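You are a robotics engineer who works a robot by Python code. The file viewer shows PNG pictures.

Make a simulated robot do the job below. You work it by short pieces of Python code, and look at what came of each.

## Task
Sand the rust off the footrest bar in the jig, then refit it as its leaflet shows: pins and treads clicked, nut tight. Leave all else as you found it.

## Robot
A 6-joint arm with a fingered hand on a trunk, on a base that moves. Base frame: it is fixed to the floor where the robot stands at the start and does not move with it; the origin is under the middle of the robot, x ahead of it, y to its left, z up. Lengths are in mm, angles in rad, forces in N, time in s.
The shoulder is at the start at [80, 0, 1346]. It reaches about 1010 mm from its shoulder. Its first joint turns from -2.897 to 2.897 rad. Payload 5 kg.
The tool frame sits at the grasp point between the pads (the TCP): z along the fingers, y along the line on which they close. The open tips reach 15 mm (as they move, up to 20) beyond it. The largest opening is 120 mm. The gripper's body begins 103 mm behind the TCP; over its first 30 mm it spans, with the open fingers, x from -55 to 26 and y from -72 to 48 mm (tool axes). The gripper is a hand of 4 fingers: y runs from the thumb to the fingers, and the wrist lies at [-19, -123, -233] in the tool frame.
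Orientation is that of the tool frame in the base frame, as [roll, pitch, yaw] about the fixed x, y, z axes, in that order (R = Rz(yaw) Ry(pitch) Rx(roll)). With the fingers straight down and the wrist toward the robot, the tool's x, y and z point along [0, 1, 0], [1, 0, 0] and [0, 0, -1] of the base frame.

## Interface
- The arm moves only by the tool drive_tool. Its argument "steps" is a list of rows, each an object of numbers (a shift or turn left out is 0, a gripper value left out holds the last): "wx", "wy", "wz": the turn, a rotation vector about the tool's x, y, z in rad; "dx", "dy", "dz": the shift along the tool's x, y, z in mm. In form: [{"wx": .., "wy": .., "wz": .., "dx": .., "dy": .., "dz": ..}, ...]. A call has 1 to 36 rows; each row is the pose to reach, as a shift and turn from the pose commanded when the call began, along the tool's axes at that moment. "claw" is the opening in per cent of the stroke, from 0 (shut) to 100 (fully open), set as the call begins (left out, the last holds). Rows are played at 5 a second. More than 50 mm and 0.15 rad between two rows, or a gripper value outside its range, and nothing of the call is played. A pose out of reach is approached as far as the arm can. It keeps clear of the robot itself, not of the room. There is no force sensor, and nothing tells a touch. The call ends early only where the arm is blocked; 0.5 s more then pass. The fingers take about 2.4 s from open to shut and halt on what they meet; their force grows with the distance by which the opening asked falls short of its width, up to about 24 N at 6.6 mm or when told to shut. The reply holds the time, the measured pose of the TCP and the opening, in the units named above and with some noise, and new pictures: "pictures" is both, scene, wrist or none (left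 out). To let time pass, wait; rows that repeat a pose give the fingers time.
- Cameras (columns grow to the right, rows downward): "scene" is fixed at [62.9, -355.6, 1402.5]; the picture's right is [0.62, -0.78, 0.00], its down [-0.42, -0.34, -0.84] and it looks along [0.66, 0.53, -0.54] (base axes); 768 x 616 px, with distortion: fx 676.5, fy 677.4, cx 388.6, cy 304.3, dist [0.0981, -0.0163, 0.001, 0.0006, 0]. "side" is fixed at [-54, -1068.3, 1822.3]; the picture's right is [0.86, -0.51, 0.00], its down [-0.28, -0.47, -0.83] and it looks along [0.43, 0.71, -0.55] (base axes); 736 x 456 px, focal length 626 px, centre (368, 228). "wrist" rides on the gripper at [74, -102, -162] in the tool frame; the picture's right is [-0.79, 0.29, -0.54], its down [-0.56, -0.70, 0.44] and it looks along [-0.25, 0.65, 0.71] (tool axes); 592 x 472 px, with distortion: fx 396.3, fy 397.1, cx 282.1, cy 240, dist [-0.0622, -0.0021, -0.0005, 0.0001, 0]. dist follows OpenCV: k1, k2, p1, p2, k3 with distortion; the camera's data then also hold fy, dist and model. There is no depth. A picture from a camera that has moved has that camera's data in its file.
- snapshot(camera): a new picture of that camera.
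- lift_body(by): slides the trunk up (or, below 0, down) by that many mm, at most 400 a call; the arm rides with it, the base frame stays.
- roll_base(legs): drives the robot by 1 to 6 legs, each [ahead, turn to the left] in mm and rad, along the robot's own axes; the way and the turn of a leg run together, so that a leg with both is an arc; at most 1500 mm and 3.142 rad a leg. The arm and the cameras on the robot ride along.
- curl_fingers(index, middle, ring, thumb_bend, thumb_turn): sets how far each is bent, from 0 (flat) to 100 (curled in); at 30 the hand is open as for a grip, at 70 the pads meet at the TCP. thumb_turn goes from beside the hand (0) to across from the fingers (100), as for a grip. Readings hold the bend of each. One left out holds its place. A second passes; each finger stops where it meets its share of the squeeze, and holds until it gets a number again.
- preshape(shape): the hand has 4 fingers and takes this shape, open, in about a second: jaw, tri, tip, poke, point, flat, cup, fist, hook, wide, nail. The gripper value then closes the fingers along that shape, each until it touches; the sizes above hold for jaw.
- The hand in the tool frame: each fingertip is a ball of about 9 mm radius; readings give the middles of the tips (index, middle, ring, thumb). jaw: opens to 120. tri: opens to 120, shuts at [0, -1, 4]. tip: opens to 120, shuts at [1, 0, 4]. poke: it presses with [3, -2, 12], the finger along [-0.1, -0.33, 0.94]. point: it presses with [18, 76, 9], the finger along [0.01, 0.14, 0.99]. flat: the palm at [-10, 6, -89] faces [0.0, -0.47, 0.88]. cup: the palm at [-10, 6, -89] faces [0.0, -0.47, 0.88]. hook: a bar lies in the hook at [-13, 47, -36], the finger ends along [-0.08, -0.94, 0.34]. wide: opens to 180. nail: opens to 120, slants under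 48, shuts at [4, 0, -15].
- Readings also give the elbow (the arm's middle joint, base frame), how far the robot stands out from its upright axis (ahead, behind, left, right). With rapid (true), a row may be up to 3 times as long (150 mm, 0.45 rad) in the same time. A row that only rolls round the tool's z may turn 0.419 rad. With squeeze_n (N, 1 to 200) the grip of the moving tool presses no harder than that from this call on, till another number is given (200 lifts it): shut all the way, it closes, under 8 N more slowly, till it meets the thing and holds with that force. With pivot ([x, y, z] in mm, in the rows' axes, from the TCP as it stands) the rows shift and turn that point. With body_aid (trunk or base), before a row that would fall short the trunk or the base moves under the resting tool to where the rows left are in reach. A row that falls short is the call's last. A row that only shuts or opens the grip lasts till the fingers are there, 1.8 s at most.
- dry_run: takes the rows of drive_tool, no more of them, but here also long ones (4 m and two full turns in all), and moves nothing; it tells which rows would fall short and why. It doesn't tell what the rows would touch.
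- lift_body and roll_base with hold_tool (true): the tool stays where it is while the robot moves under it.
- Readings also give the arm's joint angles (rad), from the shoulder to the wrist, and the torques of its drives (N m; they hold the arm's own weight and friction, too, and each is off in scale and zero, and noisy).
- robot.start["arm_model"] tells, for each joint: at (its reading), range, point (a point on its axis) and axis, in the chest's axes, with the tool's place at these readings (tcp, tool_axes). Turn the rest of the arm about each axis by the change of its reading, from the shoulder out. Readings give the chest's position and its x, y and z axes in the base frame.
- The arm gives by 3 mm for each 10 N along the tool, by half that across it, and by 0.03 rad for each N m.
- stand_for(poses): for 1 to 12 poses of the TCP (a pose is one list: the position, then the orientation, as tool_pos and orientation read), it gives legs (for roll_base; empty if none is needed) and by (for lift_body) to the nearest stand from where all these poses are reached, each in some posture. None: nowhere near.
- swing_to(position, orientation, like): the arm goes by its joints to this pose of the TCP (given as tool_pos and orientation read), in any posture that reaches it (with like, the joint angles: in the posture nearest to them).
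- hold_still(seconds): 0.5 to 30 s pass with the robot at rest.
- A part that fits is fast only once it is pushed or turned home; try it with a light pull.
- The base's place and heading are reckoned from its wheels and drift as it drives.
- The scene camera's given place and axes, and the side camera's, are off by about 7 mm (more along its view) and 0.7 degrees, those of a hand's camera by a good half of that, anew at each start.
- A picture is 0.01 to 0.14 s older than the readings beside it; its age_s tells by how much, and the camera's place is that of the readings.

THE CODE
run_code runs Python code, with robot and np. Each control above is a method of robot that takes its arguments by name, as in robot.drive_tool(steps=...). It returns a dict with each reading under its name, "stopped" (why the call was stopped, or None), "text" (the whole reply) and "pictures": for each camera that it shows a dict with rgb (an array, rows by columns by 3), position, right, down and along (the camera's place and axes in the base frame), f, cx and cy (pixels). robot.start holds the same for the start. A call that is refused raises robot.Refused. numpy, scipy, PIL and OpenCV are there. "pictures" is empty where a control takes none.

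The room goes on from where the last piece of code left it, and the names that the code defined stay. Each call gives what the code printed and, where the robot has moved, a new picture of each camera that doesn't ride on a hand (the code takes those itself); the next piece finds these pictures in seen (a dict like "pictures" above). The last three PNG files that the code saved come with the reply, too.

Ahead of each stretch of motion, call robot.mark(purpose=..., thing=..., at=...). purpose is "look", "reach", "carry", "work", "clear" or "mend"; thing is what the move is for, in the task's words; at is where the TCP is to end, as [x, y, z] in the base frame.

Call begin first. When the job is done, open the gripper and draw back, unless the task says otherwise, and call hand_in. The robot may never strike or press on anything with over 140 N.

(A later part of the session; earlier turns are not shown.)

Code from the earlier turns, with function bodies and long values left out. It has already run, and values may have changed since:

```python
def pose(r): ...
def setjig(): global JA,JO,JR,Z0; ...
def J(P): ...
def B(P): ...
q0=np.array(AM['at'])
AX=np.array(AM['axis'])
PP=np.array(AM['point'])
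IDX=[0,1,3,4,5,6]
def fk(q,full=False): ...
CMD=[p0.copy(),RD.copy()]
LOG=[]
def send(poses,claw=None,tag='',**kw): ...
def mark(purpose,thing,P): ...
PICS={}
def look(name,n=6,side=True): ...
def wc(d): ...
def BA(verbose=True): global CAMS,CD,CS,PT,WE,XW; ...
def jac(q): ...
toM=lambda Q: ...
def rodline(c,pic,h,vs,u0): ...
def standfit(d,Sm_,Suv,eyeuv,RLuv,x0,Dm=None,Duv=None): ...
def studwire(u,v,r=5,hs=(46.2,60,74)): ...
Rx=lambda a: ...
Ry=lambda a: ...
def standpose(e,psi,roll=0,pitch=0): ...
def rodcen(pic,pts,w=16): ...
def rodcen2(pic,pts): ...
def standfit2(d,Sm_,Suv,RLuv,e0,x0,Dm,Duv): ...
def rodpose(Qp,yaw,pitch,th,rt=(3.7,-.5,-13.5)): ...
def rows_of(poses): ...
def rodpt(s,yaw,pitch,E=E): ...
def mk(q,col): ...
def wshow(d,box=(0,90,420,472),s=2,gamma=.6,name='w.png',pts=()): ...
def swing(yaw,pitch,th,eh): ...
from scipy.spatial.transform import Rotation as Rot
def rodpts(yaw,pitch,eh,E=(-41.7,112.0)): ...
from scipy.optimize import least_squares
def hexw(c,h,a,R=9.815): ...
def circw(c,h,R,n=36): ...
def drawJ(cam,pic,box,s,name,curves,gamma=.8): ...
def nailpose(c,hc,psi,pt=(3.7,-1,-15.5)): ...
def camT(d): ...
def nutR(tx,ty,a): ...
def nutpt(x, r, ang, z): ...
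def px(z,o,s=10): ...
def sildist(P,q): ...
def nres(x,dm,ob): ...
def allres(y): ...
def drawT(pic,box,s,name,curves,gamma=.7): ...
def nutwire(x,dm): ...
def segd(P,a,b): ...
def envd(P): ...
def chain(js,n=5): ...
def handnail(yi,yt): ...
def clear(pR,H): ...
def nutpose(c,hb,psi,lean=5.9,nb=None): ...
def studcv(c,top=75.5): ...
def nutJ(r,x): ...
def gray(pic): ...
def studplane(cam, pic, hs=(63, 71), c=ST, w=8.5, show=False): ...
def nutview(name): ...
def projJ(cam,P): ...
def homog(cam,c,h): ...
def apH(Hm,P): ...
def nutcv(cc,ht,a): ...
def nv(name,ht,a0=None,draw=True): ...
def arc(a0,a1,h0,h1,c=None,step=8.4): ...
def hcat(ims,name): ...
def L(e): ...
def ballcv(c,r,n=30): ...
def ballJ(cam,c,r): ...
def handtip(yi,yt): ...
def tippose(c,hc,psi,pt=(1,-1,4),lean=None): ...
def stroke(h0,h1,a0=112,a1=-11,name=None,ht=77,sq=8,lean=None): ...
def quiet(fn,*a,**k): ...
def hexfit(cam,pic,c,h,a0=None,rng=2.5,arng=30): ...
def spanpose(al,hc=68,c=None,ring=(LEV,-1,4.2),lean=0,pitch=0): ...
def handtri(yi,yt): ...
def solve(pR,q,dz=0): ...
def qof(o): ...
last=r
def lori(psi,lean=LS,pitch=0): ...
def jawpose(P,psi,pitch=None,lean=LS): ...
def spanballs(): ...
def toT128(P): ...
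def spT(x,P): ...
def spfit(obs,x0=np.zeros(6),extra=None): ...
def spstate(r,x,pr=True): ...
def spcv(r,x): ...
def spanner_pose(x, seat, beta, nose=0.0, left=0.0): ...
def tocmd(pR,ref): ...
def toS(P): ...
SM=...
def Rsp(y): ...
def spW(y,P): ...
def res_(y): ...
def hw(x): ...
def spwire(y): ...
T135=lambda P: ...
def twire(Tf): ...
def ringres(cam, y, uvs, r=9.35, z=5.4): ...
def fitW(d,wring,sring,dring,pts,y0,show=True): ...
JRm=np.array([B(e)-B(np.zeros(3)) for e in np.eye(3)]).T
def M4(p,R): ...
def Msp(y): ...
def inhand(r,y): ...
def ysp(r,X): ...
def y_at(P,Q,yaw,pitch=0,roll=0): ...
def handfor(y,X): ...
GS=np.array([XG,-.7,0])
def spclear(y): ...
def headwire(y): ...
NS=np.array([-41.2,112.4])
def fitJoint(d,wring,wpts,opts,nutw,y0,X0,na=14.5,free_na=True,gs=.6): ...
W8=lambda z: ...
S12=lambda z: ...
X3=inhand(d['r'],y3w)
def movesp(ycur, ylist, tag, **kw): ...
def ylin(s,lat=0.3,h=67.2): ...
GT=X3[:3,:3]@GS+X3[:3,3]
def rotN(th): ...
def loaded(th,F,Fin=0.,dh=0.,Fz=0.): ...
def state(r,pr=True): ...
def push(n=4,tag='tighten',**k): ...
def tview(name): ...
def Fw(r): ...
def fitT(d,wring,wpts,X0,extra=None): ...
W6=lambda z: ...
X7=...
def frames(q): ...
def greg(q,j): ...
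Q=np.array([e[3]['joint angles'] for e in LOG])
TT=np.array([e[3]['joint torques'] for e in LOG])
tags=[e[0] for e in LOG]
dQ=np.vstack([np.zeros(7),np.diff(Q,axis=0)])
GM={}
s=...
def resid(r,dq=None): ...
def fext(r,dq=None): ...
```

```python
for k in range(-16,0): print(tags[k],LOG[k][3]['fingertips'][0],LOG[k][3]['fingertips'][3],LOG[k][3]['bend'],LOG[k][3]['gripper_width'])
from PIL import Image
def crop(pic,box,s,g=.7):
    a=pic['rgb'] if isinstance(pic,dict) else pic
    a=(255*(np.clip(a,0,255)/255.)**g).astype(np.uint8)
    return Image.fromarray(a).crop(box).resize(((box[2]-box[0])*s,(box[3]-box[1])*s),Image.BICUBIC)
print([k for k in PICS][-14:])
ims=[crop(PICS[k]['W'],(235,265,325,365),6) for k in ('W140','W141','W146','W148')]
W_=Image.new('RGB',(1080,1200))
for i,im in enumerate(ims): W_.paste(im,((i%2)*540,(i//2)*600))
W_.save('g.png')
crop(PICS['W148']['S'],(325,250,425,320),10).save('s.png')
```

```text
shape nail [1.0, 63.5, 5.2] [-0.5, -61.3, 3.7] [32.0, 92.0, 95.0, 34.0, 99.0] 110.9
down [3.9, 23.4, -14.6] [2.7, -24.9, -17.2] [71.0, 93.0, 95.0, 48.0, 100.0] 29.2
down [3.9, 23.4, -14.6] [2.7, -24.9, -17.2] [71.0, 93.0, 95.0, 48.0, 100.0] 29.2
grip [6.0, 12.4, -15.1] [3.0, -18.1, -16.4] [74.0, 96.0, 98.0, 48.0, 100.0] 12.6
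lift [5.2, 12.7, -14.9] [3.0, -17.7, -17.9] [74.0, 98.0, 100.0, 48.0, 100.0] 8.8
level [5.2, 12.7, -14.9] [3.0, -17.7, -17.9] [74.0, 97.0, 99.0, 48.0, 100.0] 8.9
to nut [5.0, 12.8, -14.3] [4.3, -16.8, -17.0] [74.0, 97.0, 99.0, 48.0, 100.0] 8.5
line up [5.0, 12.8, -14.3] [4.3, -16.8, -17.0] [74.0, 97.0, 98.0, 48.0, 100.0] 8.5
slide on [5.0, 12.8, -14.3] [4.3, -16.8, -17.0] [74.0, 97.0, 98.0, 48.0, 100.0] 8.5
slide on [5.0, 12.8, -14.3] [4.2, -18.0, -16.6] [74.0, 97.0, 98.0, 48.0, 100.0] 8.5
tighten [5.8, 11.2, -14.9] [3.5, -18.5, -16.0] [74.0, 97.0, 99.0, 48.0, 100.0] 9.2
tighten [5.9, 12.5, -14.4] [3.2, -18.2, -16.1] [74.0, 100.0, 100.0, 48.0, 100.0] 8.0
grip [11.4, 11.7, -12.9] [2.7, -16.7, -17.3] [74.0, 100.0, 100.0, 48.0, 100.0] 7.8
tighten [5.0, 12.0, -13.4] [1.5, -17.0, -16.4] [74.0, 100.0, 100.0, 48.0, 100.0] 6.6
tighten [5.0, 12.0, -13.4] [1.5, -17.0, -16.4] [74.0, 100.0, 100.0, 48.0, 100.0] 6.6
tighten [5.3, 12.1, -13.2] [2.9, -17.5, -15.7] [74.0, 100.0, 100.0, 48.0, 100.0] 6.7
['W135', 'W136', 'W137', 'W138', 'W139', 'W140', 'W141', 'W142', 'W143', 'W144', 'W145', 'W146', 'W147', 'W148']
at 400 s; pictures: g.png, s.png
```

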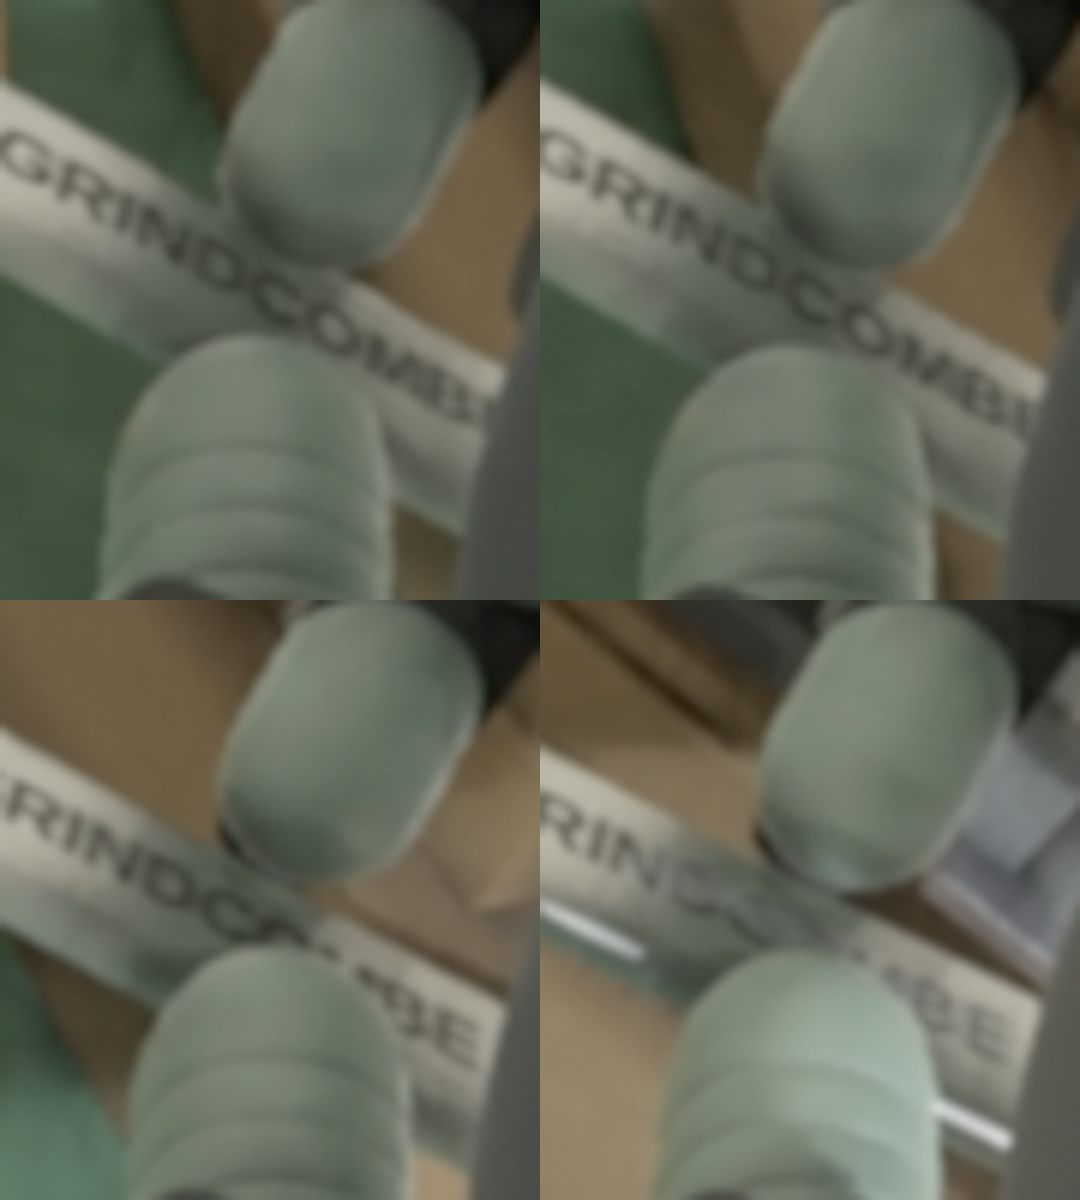

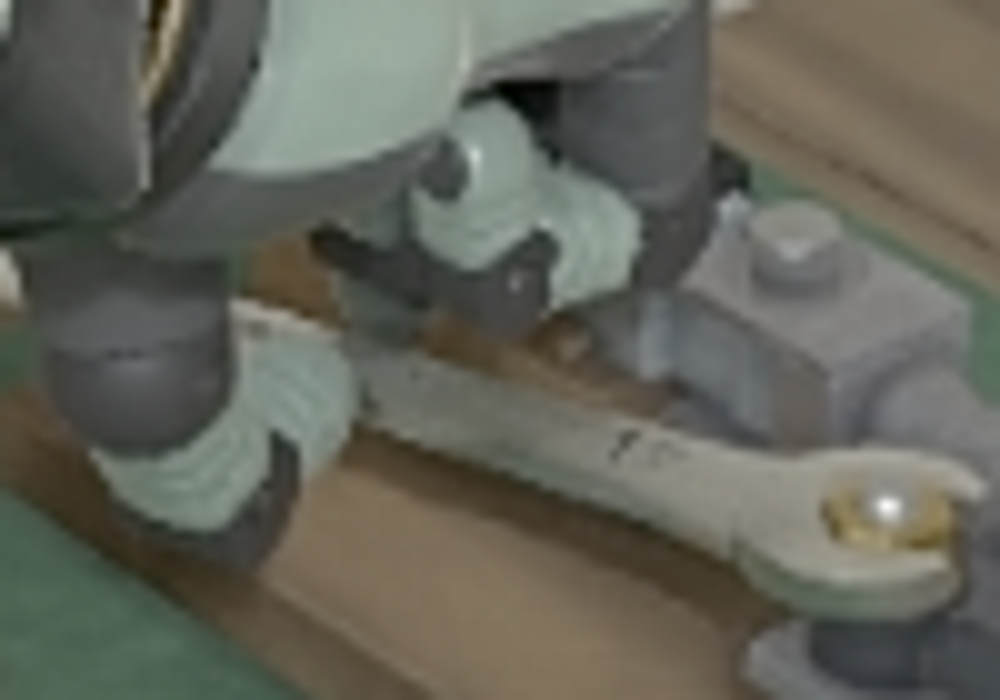

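```python
for k in (-13,-12,-9,-8,-7,-6,-4,-3,-2,-1):
    r=LOG[k][3]; p,R=pose(r); i=J(p+R@np.array(r['fingertips'][0])); t=J(p+R@np.array(r['fingertips'][3]))
    print(tags[k],'index',i.round(1),'thumb',t.round(1),'y axis',(JRm.T@R[:,1]).round(2),'x',(JRm.T@R[:,0]).round(2))
print(SM); print(X3,X7); print(GS)
```

```text
grip index [-166.7   47.5   20.8] thumb [-152.5   20.3   19.1] y axis [-0.38  0.92  0.11] x [-0.93 -0.37 -0.08]
lift index [-166.    48.7   37.1] thumb [-152.6   21.1   37. ] y axis [-0.38  0.92  0.11] x [-0.93 -0.37 -0.08]
line up index [-144.   175.7   76.7] thumb [-157.4  150.1   69.8] y axis [0.47 0.83 0.32] x [-0.88  0.47  0.08]
slide on index [-138.7  175.8   76.4] thumb [-152.1  150.2   69.5] y axis [0.47 0.83 0.32] x [-0.88  0.47  0.07]
slide on index [-124.   171.5   77.2] thumb [-137.9  145.    69.7] y axis [0.47 0.83 0.32] x [-0.88  0.47  0.08]
tighten index [-116.7  175.7   80.3] thumb [-130.6  150.9   71.3] y axis [0.53 0.78 0.33] x [-0.84  0.54  0.07]
grip index [-116.1  184.6   78.2] thumb [-126.5  157.    72.4] y axis [0.59 0.74 0.33] x [-0.8   0.6   0.07]
tighten index [-102.7  190.1   75.9] thumb [-120.2  167.6   69.1] y axis [0.67 0.66 0.32] x [-0.72  0.69  0.08]
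tighten index [-80.5 204.4  75.4] thumb [-103.3  187.2   68.6] y axis [0.83 0.46 0.32] x [-0.51  0.86  0.07]
tighten index [-55.9 210.9  74.8] thumb [-83.3 201.7  67.4] y axis [0.92 0.22 0.32] x [-0.26  0.96  0.07]
{'ring': array([0. , 0. , 5.4]), 'A': array([178.26,   7.34,   3.5 ]), 'At': array([196.05,  11.5 ,   3.5 ]), 'Bq': array([182.27,  -9.24,   3.5 ]), 'Bt': array([200.89,  -4.42,   3.5 ]), 'apex': array([176.2 ,  -1.38,   3.5 ]), 'seat': array([185.02,   0.25,   0.  ])}
[[-1.   -0.01  0.07 88.59]
 [ 0.01  0.95  0.31 -2.24]
 [-0.07  0.31 -0.95 -2.66]
 [ 0.    0.    0.    1.  ]] [[-1.   -0.01  0.06 92.51]
 [ 0.01  0.94  0.34 -5.56]
 [-0.06  0.34 -0.94 -3.55]
 [ 0.    0.    0.    1.  ]]
[85.  -0.7  0. ]
at 400 s; pictures: none, as the robot has not moved
```

```python
d=PICS['W148']; c=wc(d)
y0=ysp(d['r'],X7); print(y0.round(1),spW(y0,SM['seat']).round(1))
drawJ(c,d['W'],(62,200,162,280),10,'w.png',spwire(y0),gamma=.8)
drawJ(c,d['W'],(60,150,505,472),2.1,'w2.png',spwire(y0),gamma=.8)
drawJ(CS,d['S'],(345,270,440,335),10,'s.png',spwire(y0),gamma=.7)
```

```text
[-91.7 292.5  66.4 -75.3   0.9  -1.3] [-44.6 113.6  63.4]
at 400 s; pictures: w.png, w2.png, s.png
```

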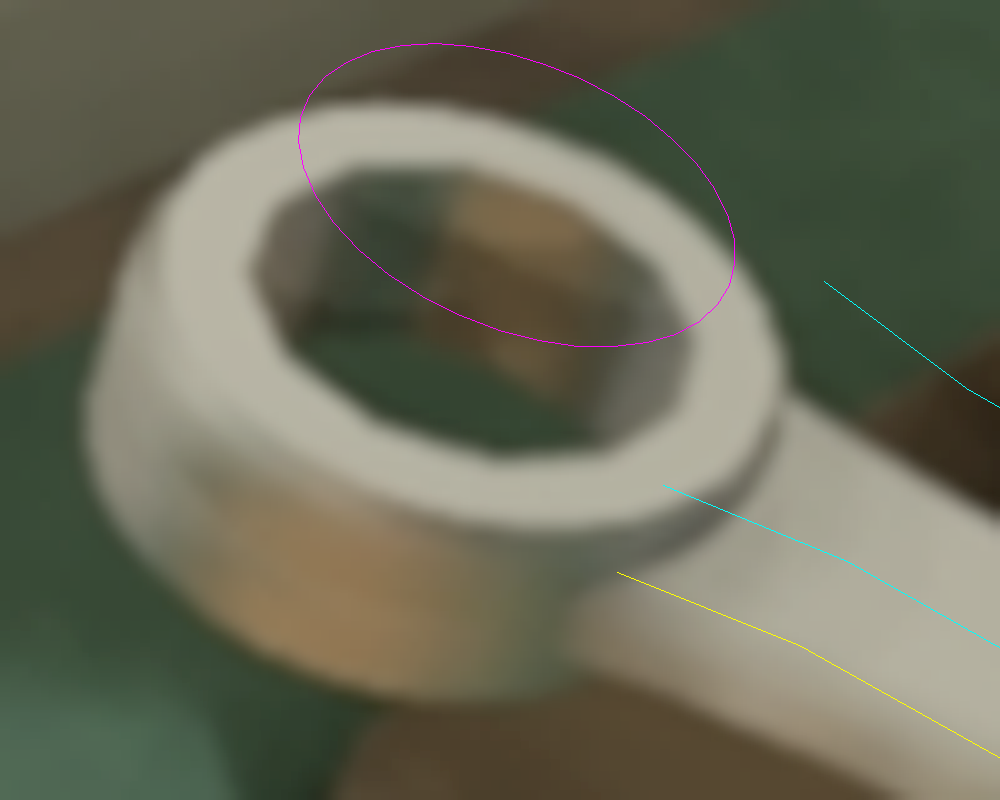

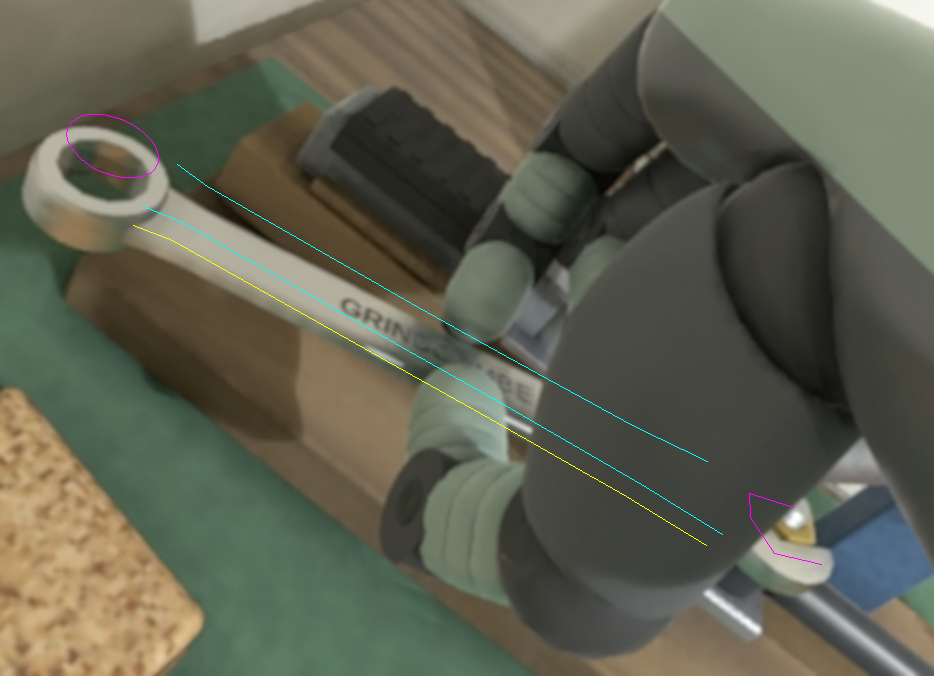

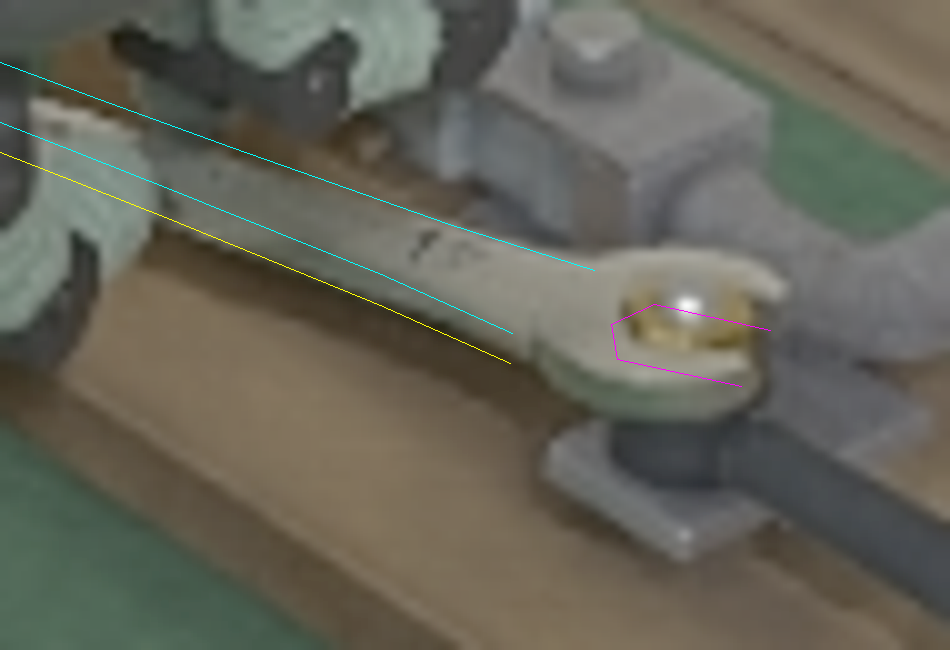

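```python
def edgeres(cam,y,uvs,side,z):
    xs=np.linspace(14,168,78); P=np.array([spW(y,(x,side*hw(x),z)) for x in xs]); q=projJ(cam,P); out=[]
    for uv in uvs:
        k=min(np.argmin(np.linalg.norm(q-uv,axis=1)),76); t=q[k+1]-q[k]; t/=np.linalg.norm(t); out.append((uv-q[k])@[-t[1],t[0]])
    return np.array(out)
def fitOn(d,y0,ring,wedge=(),sedge=(),spts=(),wpts=(),seat=True,rr=9.55,X0=None):
    c=wc(d)
    def res_(z):
        y=z[:6]; e=z[6:9]; yw=y.copy(); yw[:3]-=e
        o=list(ringres(c,yw,ring,r=rr)/.2)
        for uvs,sd,zz in wedge: o+=list(edgeres(c,yw,uvs,sd,zz)/.8)
        for uvs,sd,zz in sedge: o+=list(edgeres(CS,y,uvs,sd,zz)/.6)
        for k,uv in spts: o+=list((projJ(CS,np.array([spW(y,SM[k])]))[0]-uv)/.6)
        for k,uv in wpts: o+=list((projJ(c,np.array([spW(yw,SM[k])]))[0]-uv)/1.)
        o+=list(e/.9)
        if seat: o+=list((spW(y,SM['seat'])[:2]-NS)/.6)
        return o
    s_=least_squares(res_,np.r_[y0,0,0,0]); z=s_.x; y=z[:6]; yw=y.copy(); yw[:3]-=z[6:9]; X=inhand(d['r'],yw)
    print('y',y.round(1),'e',z[6:9].round(1),'sd',np.sqrt(np.diag(np.linalg.inv(s_.jac.T@s_.jac))).round(2)); print('res',np.round(s_.fun,1))
    Xi=np.linalg.inv(X); ft=d['r']['fingertips']
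    print('seat',spW(y,SM['seat']).round(1),'index in spanner',(Xi@np.r_[ft[0],1])[:3].round(1),'thumb',(Xi@np.r_[ft[3],1])[:3].round(1))
    return y,yw,X
P_=lambda L,o,s:[np.array(px(z,o,s)) for z in L]
ring=P_([(250,272),(275,210),(355,165),(470,165),(575,205),(658,268),(692,345),(680,408),(608,452),(497,460),(375,418),(285,352)],(62,200),10)
y8,yw8,X8=fitOn(d,y0,ring,wedge=[(P_([(200,206),(300,258),(400,309),(520,368)],(60,150),2.1),1,2.7),(P_([(170,256),(280,315),(380,366)],(60,150),2.1),-1,-2.7)],
  sedge=[(P_([(250,168),(400,212),(500,237)],(345,270),10),1,2.7),(P_([(200,236),(350,285),(500,343)],(345,270),10),-1,-2.7)],spts=[('At',P_([(783,293)],(345,270),10)[0]),('Bt',P_([(745,365)],(345,270),10)[0])])
for X,k in ((X3,-11),(X7,-5)):
    Xi=np.linalg.inv(X); ft=LOG[k][3]['fingertips']; print('earlier',(Xi@np.r_[ft[0],1])[:3].round(1),(Xi@np.r_[ft[3],1])[:3].round(1))
drawJ(c,d['W'],(60,150,505,472),2.1,'w2.png',spwire(yw8),gamma=.8)
drawJ(CS,d['S'],(345,270,440,335),10,'s.png',spwire(y8),gamma=.7)
drawJ(CD,d['D'],(340,195,405,245),15,'d.png',spwire(y8),gamma=.8)
```

```text
y [-90.1 291.9  58.6 -75.   -2.1   0.3] e [ 0.2 -0.6  0.1] sd [1.38 0.56 1.07 0.45 0.34 0.73 0.72 0.49 0.65]
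res [ 0.6 -0.3  0.3  0.7 -0.2  0.3 -0.4  0.6  0.2  0.7 -0.4  0.7  0.7  1.1  1.2  0.9 -3.  -1.1 -0.5  1.5  1.5  1.  -0.1 -0.6 -0.4  0.   2.7  1.8  0.2  0.2 -0.7
  0.1 -1.3  1.6]
seat [-42.  113.4  65.2] index in spanner [88.3 12.1 13. ] thumb [ 89.8 -16.8   5.7]
earlier [84.3 11.3 10. ] [ 86.3 -18.5   3.2]
earlier [87.3 13.7 11.4] [ 89.7 -15.7   2.3]
at 400 s; pictures: w2.png, s.png, d.png
```

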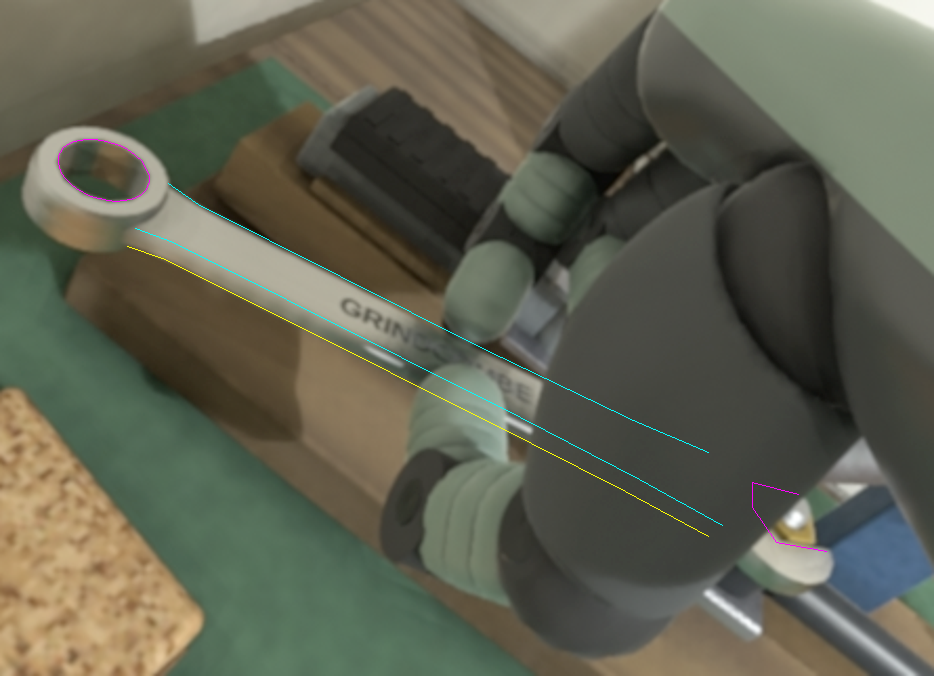

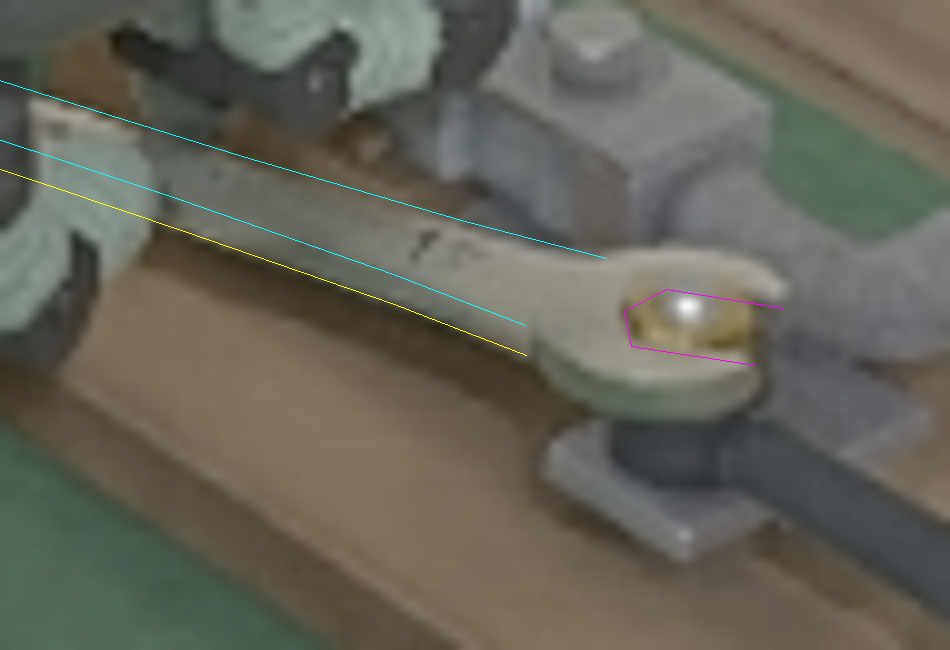

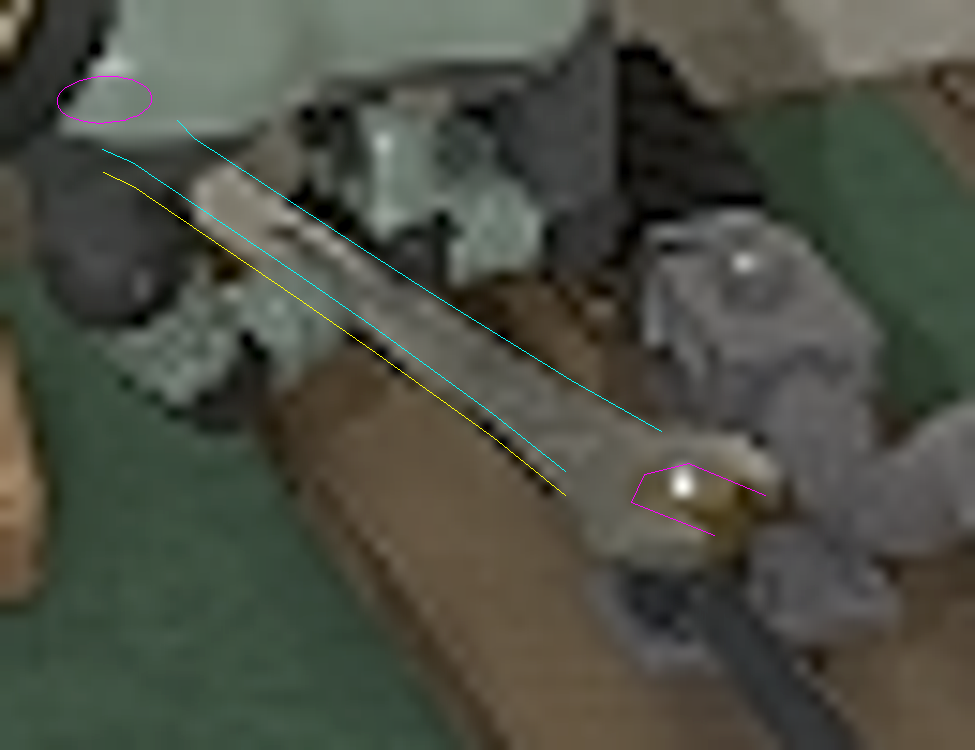

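```python
def rollabout(pR,y,P,deg):
    a=JRm@Rsp(y)[:,0]; o=B(spW(y,P)); Rr=Rot.from_rotvec(np.radians(deg)*a).as_matrix()
    return o+Rr@(pR[0]-o),Rr@pR[1]
ps=[rollabout((CMD[0],CMD[1]),yw8,(89,-7.9,0),-a) for a in (3,6,9,12)]
for p_,R_ in ps: print(J(p_).round(1),(JRm.T@R_[:,1]).round(2),J(p_+R_@np.array(last['fingertips'][0])).round(1),J(p_+R_@np.array(last['fingertips'][3])).round(1),clear((p_,R_),handnail(12,-17)))
print(robot.dry_run(steps=rows_of(ps))['text'][:200])
# reach for the next stroke with this lean
def rotp(pR,th):
    M=rotN(th)@M4(*pR); return M[:3,3],M[:3,:3]
for th in (-20,-40,-60,-66):
    pR=rotp(ps[-1],th); print(th,J(pR[0]).round(0),robot.dry_run(steps=rows_of([pR]))['text'][:60],clear(pR,handnail(12,-17)))
```

```text
[-57.9 205.2  56.9] [0.94 0.22 0.27] [-51.2 211.2  73.2] [-78.9 202.   67.4] (15.2, 'tread', 'iDIP')
[-58.2 205.1  56. ] [0.95 0.22 0.22] [-50.6 211.3  71.9] [-78.6 202.1  67.6] (13.0, 'tread', 'iDIP')
[-58.5 205.   55.2] [0.96 0.22 0.17] [-50.1 211.4  70.6] [-78.3 202.2  67.8] (10.9, 'tread', 'iDIP')
[-58.9 204.9  54.4] [0.97 0.22 0.12] [-49.7 211.5  69.2] [-78.  202.3  68. ] (8.9, 'tread', 'iDIP')
every row is in reach
fingertips at the last pose, as now bent (base frame): [[749.0, 239.0, 868.0], [730.0, 218.0, 921.0], [728.0, 195.0, 927.0], [720.0, 235.0, 868.0]]
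-20 [-89. 193.  54.] every row is in reach
fingertips at the last pose, as now be (32.2, 'clevis', 'rPIP')
-40 [-114.  172.   54.] every row is in reach
fingertips at the last pose, as now be (50.5, 'plate', 'rPIP')
-60 [-130.  143.   54.] every row is in reach
fingertips at the last pose, as now be (50.4, 'plate', 'rPIP')
-66 [-133.  134.   54.] every row is in reach
fingertips at the last pose, as now be (50.9, 'plate', 'rPIP')
at 400 s; pictures: scene, side
```

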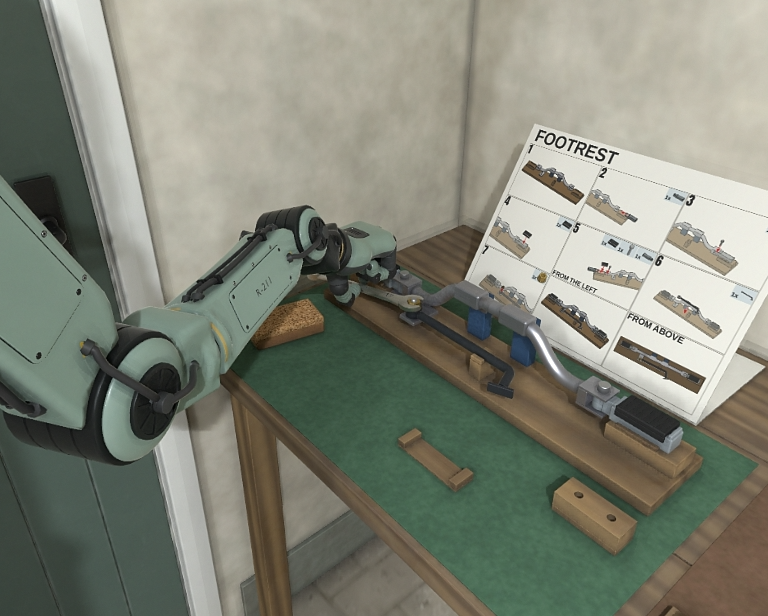

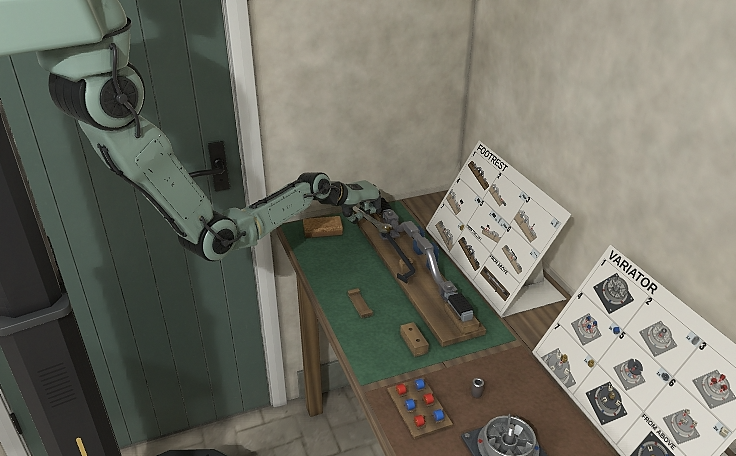

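```python
ps=[rollabout((CMD[0],CMD[1]),yw8,(89,-7.9,0),-a) for a in (2.5,5,7.5,10)]
mark('mend','spanner',J(ps[-1][0]))
qprev=np.array(last['joint angles'])
r=send(ps,None,'roll'); print(r['fingertips'],r['gripper_width'],fext(r,np.array(r['joint angles'])-qprev))
d=look('W149'); c=wc(d)
crop(d['W'],(225,255,335,375),8).save('g.png')
drawJ(c,d['W'],(60,150,505,472),2.1,'w2.png',spwire(yw8),gamma=.8)
drawJ(CS,d['S'],(325,260,440,335),9,'s.png',spwire(y8),gamma=.7)
```

```text
roll t 400.7 J [-61.89 204.26  56.51] psi 13.2 err [-3.27 -0.7   1.6 ] rot(mrad) [-3.7 -2.4 -2.6] w 6.5 stop None
[[5.2, 9.5, -14.2], [-10.8, -3.1, -69.2], [-32.4, -5.1, -77.0], [3.4, -18.7, -15.3]] 6.5 [ 5.9  1.6 -1.4]
at 401 s; pictures: scene, side, g.png, w2.png, s.png
```

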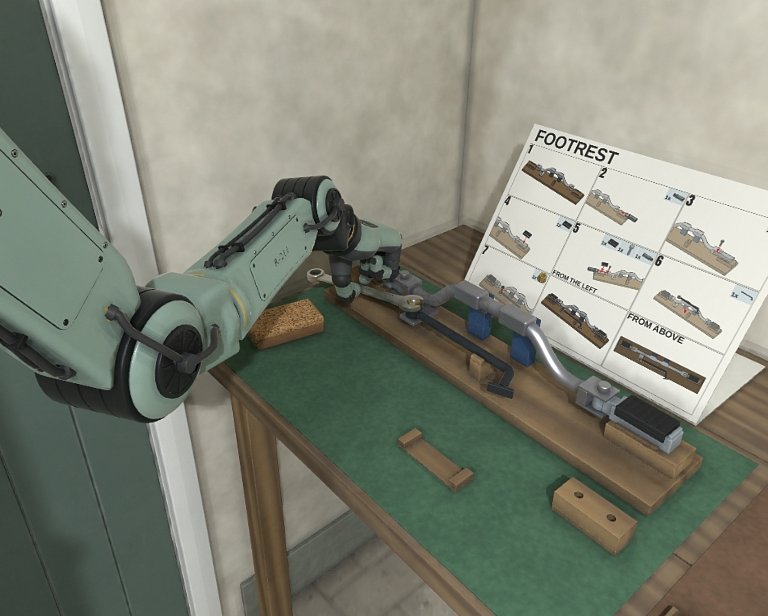

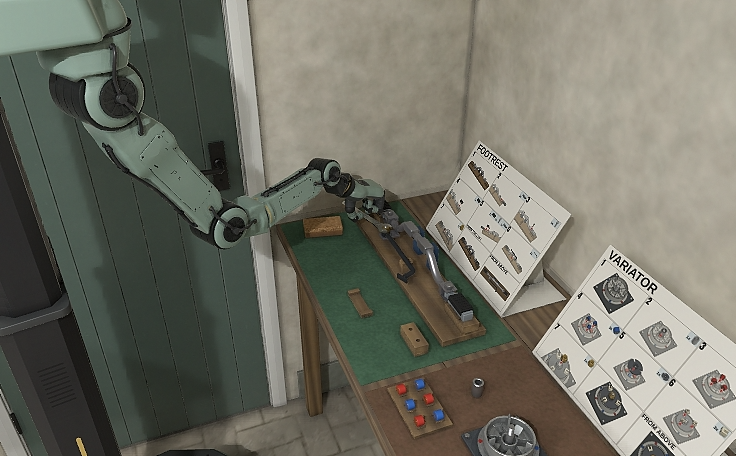

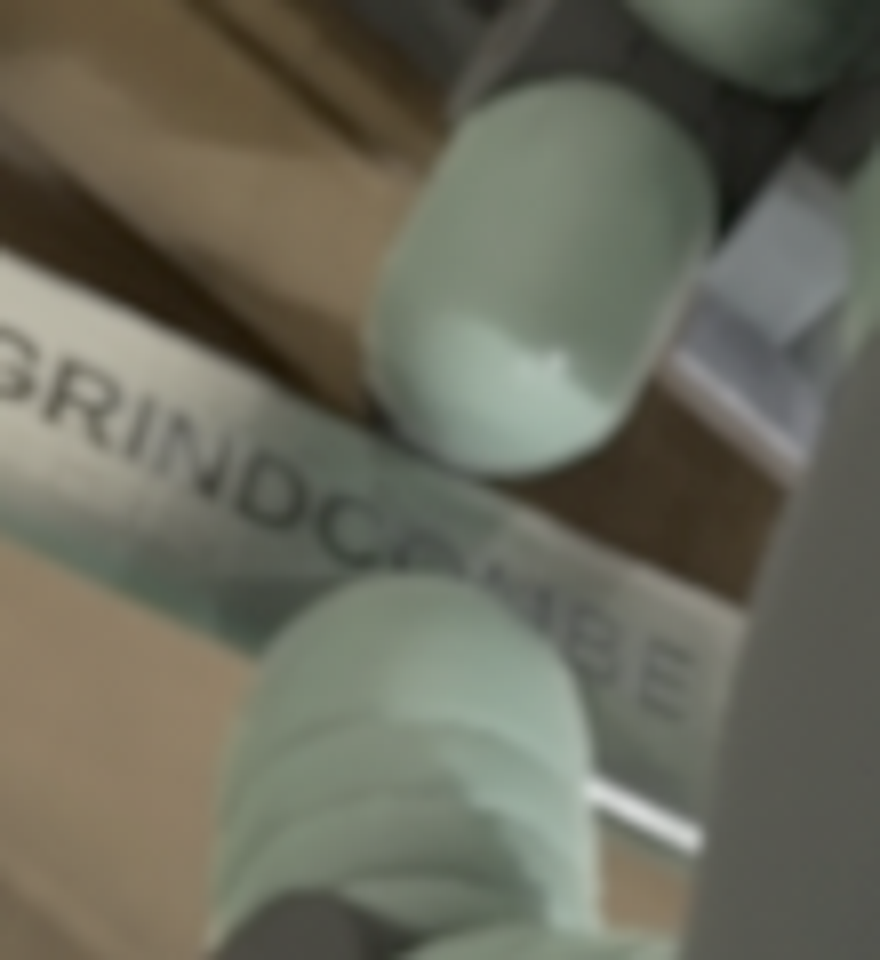

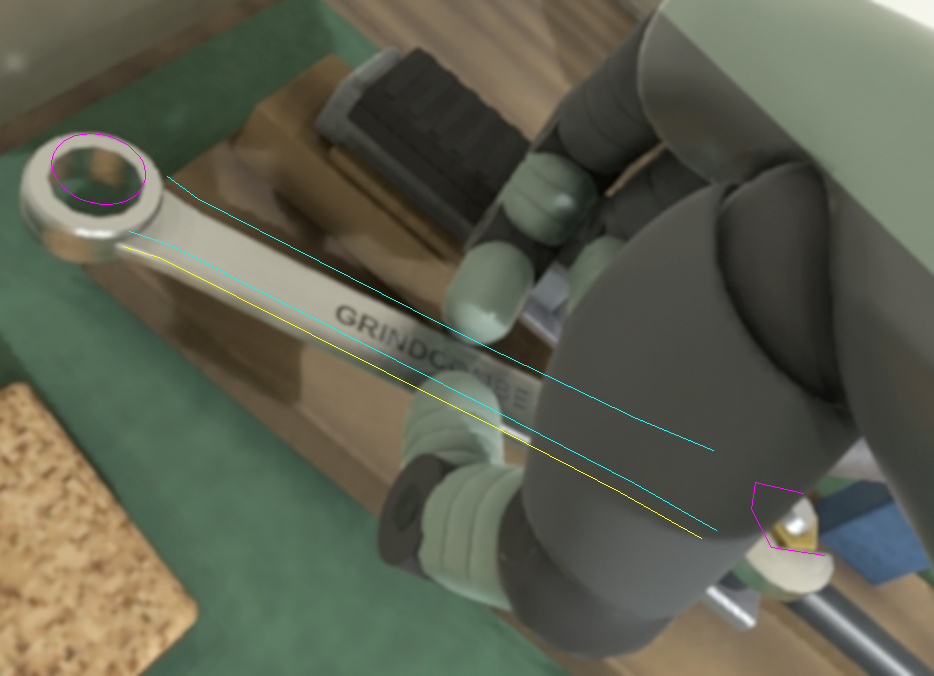

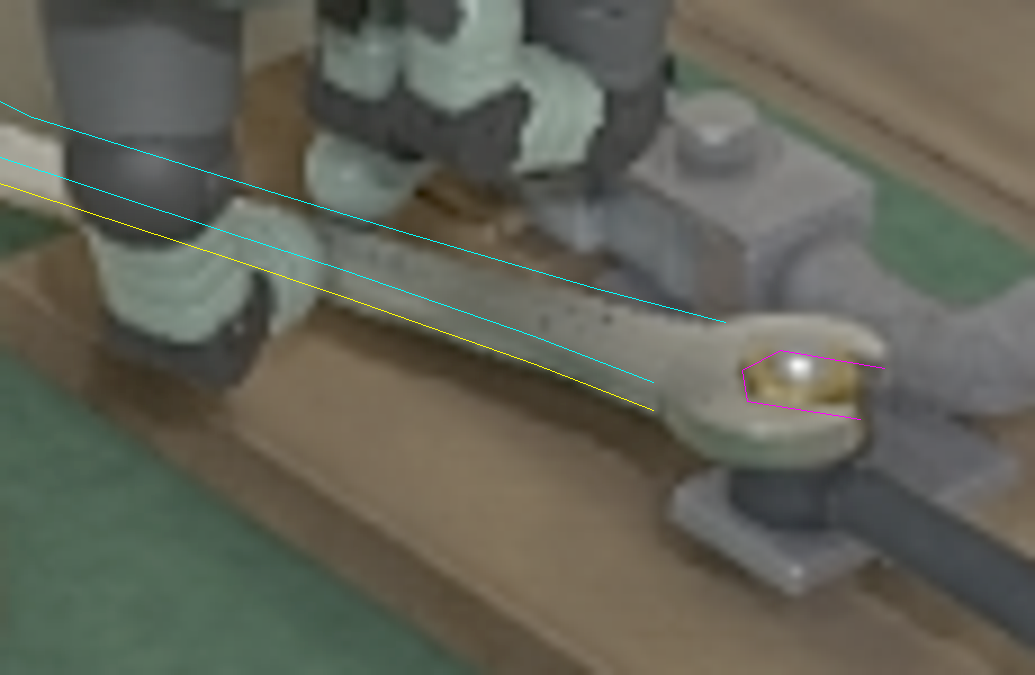

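```python
drawJ(c,d['W'],(62,200,162,280),10,'w.png',[],gamma=.8)
crop(d['S'],(298,258,368,308),14).save('s.png')
crop(d['D'],(330,192,400,242),14).save('d.png')
```

```text
at 401 s; pictures: w.png, s.png, d.png
```

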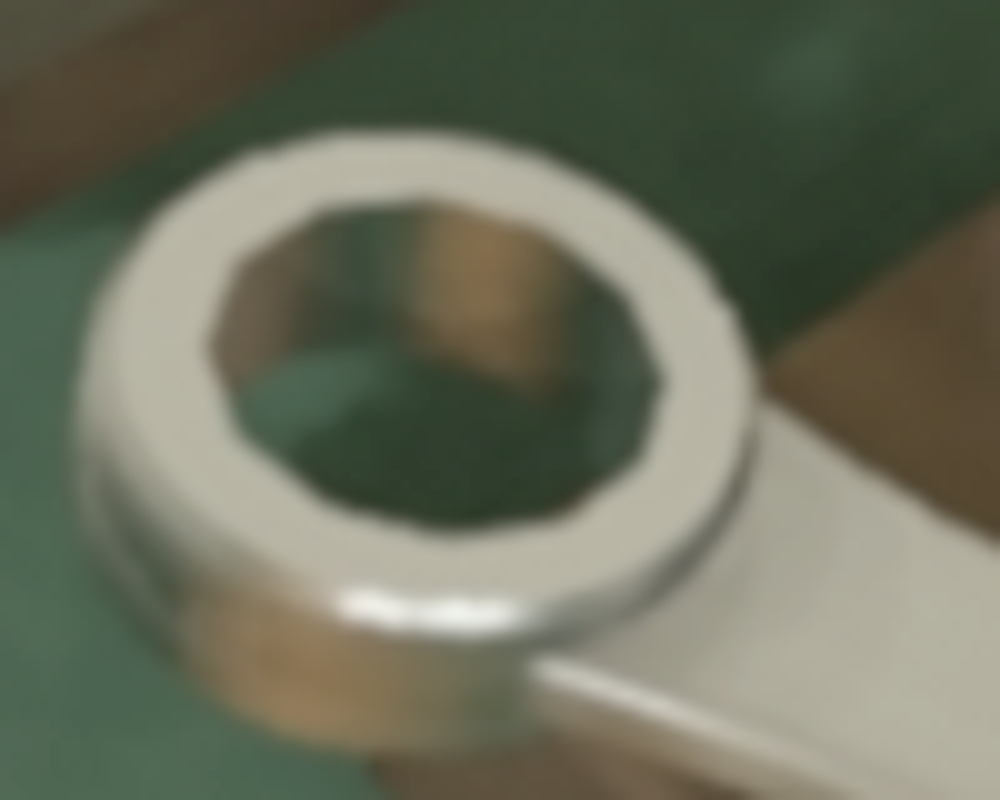

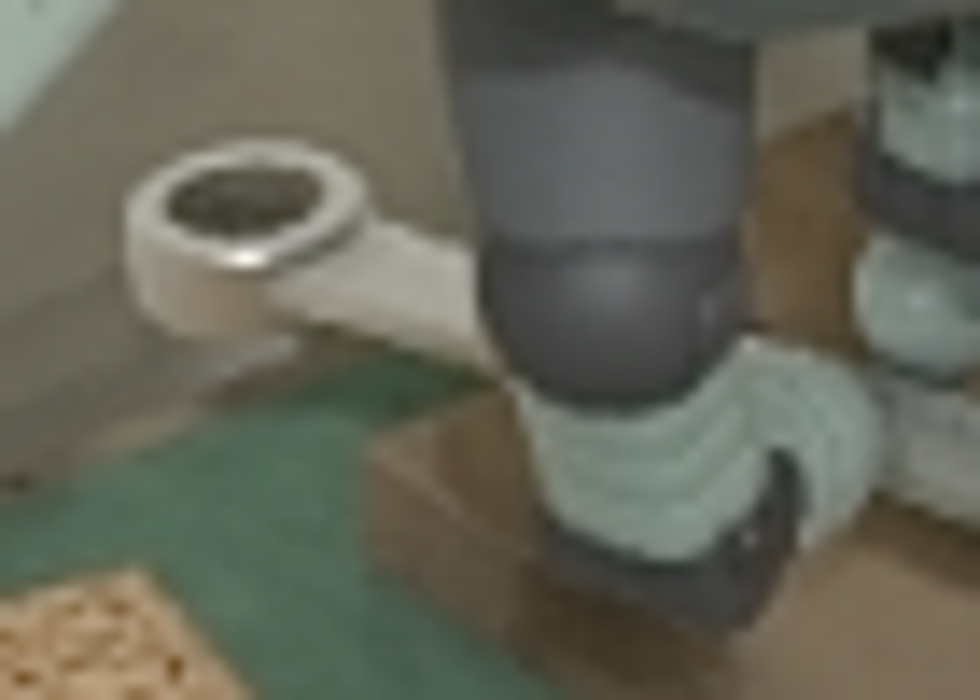

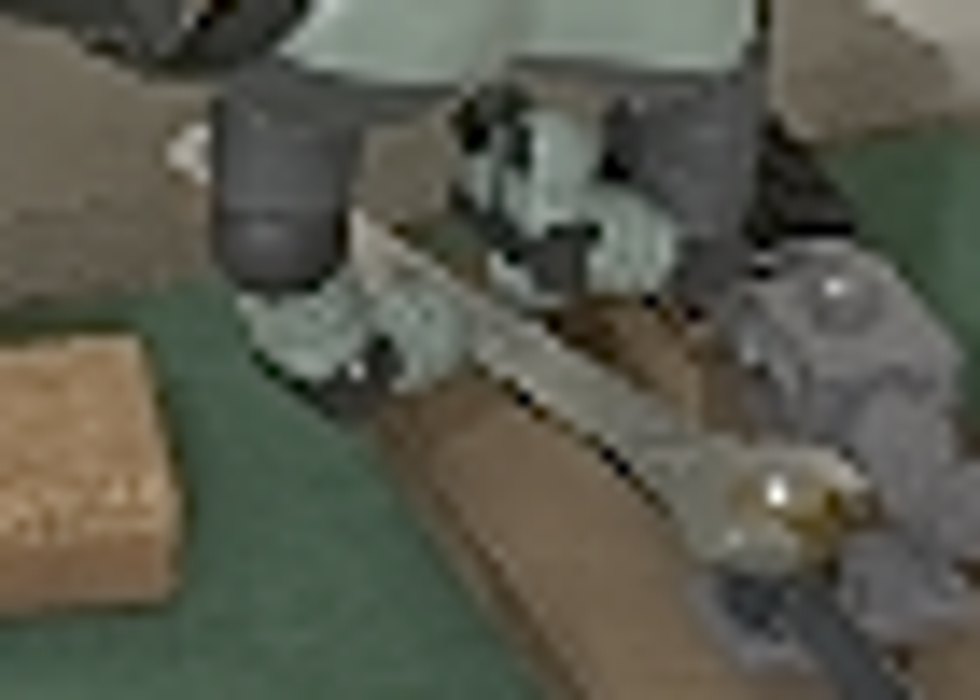

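```python
ring=P_([(208,345),(238,262),(320,210),(425,197),(535,225),(625,290),(665,380),(640,462),(560,520),(450,535),(330,505),(243,437)],(62,200),10)
y9,yw9,X9=fitOn(d,y8,ring,wedge=[(P_([(200,215),(300,264),(400,315),(520,373)],(60,150),2.1),1,2.0)],
  spts=[('ring',P_([(245,198)],(298,258),14)[0]),('At',P_([(885,355)],(325,260),9)[0]),('Bt',P_([(848,420)],(325,260),9)[0])])
Xi=np.linalg.inv(X9)
for nm,t in (('index',(5,12.0,-13.5)),('thumb',(3,-18.2,-15.6))): print(nm,(Xi@np.r_[t,1])[:3].round(1))
def ballT(pR,t,r=9):
    # silhouette circle of a tip ball as seen by the wrist camera
    C_=pR[0]+pR[1]@np.array(t); return C_
def circ(cam,C_,r):
    n=C_-cam.t; n/=np.linalg.norm(n); a=np.cross(n,[0,0,1.]); a/=np.linalg.norm(a); b=np.cross(n,a)
    return [J(C_+r*(np.cos(t)*a+np.sin(t)*b)) for t in np.linspace(0,2*np.pi,40)]
pR=pose(d['r'])
cv=[(circ(c,ballT(pR,(5,12,-13.5)),9),'red'),(circ(c,ballT(pR,(3,-18.2,-15.6)),9),'red')]
drawJ(c,d['W'],(225,255,335,375),8,'g.png',cv+spwire(yw9),gamma=.7)
cv=[(circ(CS,ballT(pR,(5,12,-13.5)),9),'red'),(circ(CS,ballT(pR,(3,-18.2,-15.6)),9),'red')]
drawJ(CS,d['S'],(300,258,430,325),8,'s.png',cv+spwire(y9),gamma=.7)
```

```text
y [-90.  291.6  55.7 -75.1  -3.1   0.8] e [ 0.8 -0.   0.4] sd [0.94 0.52 0.95 0.32 0.31 0.94 0.64 0.46 0.73]
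res [ 0.3  0.3 -0.1 -0.1 -0.1  0.4  0.5  0.1 -0.1 -0.4  0.   0.2  0.4 -0.1  0.7  0.8  0.4 -0.6 -0.1  1.8  2.1 -0.7  0.9 -0.   0.4 -1.7  1.3]
seat [-42.2 113.2  65.8] index in spanner [88.7 12.9 12. ] thumb [ 89.6 -15.2   8.9]
index [88.9 15.4 11.6]
thumb [ 90.  -14.8   9.2]
at 401 s; pictures: g.png, s.png
```

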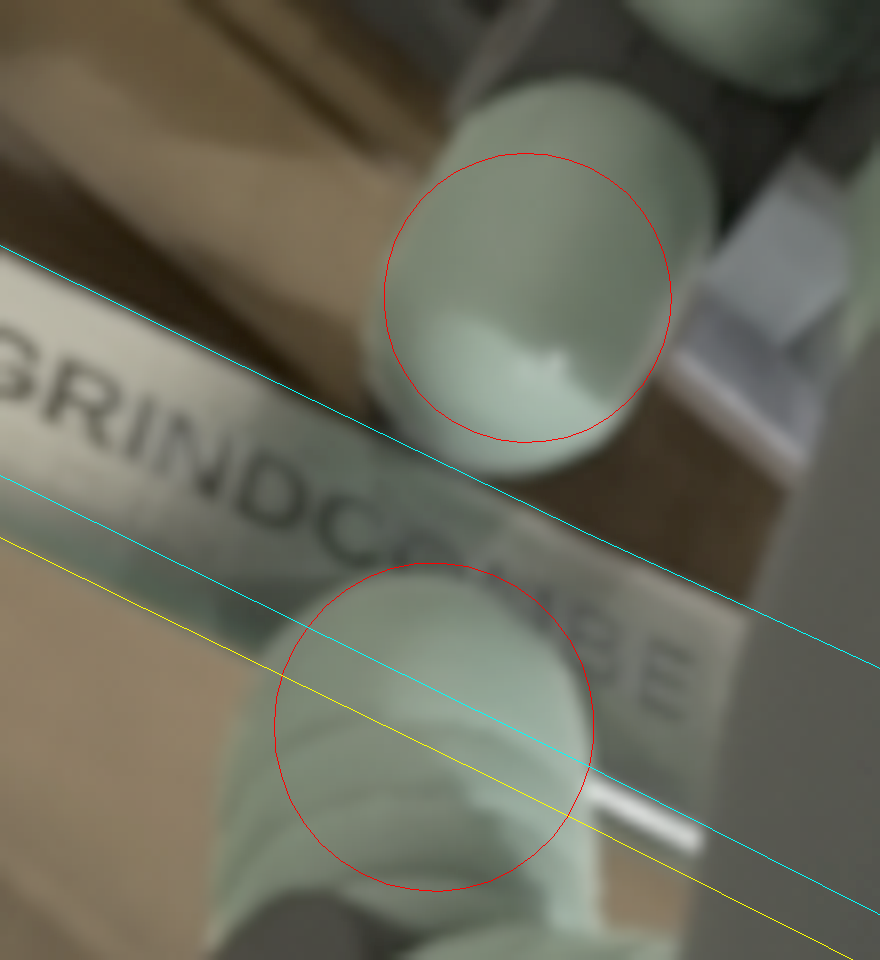

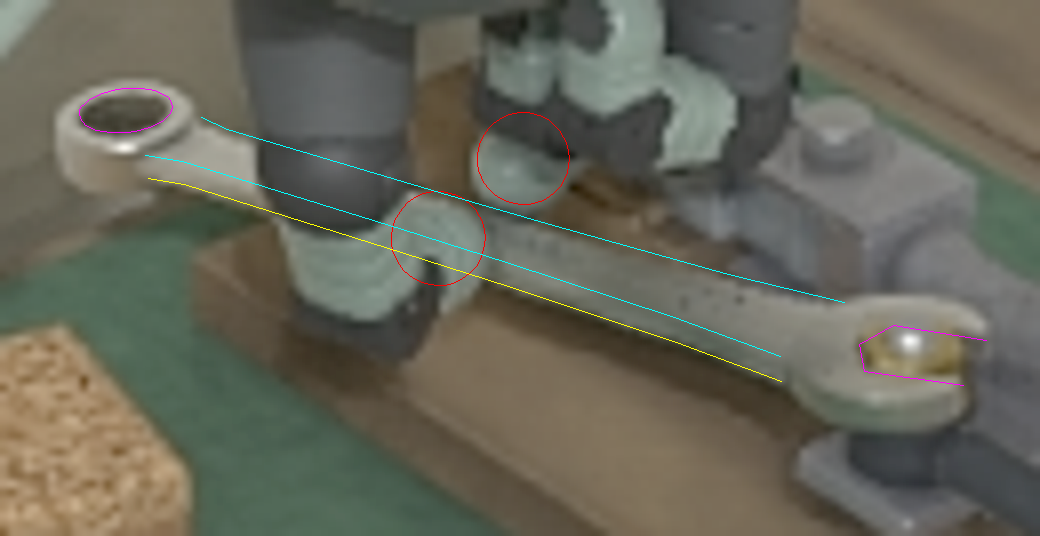

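```python
pm=pose(last)
for a in (0,4,8,10,12,14):
    pR=rollabout(pm,yw9,(89,-7.9,0),-a); print(a,(JRm.T@pR[1][:,1]).round(2),clear(pR,handnail(11,-18)))
pR=pm
cv=[(circ(c,pR[0]+pR[1]@np.array(t),r_),'red') for t,r_ in (((5,29,-20),10),((6,47,-42),11),((-12,31,-36),10.5),((-33,28,-36),10.5))]
drawJ(c,d['W'],(200,130,420,370),4.5,'g.png',cv,gamma=.7)
cv=[(circ(CS,pR[0]+pR[1]@np.array(t),r_),'red') for t,r_ in (((5,29,-20),10),((6,47,-42),11),((-12,31,-36),10.5),((-33,28,-36),10.5))]
drawJ(CS,d['S'],(335,228,435,318),10,'s.png',cv,gamma=.7)
```

```text
0 [0.96 0.23 0.16] (14.7, 'tread', 'iDIP')
4 [0.97 0.22 0.09] (12.1, 'tread', 'iDIP')
8 [0.97 0.22 0.02] (9.0, 'tread', 'iDIP')
10 [ 0.98  0.22 -0.02] (7.4, 'tread', 'iDIP')
12 [ 0.97  0.22 -0.05] (5.8, 'tread', 'iDIP')
14 [ 0.97  0.22 -0.09] (4.4, 'tread', 'iDIP')
at 401 s; pictures: g.png, s.png
```

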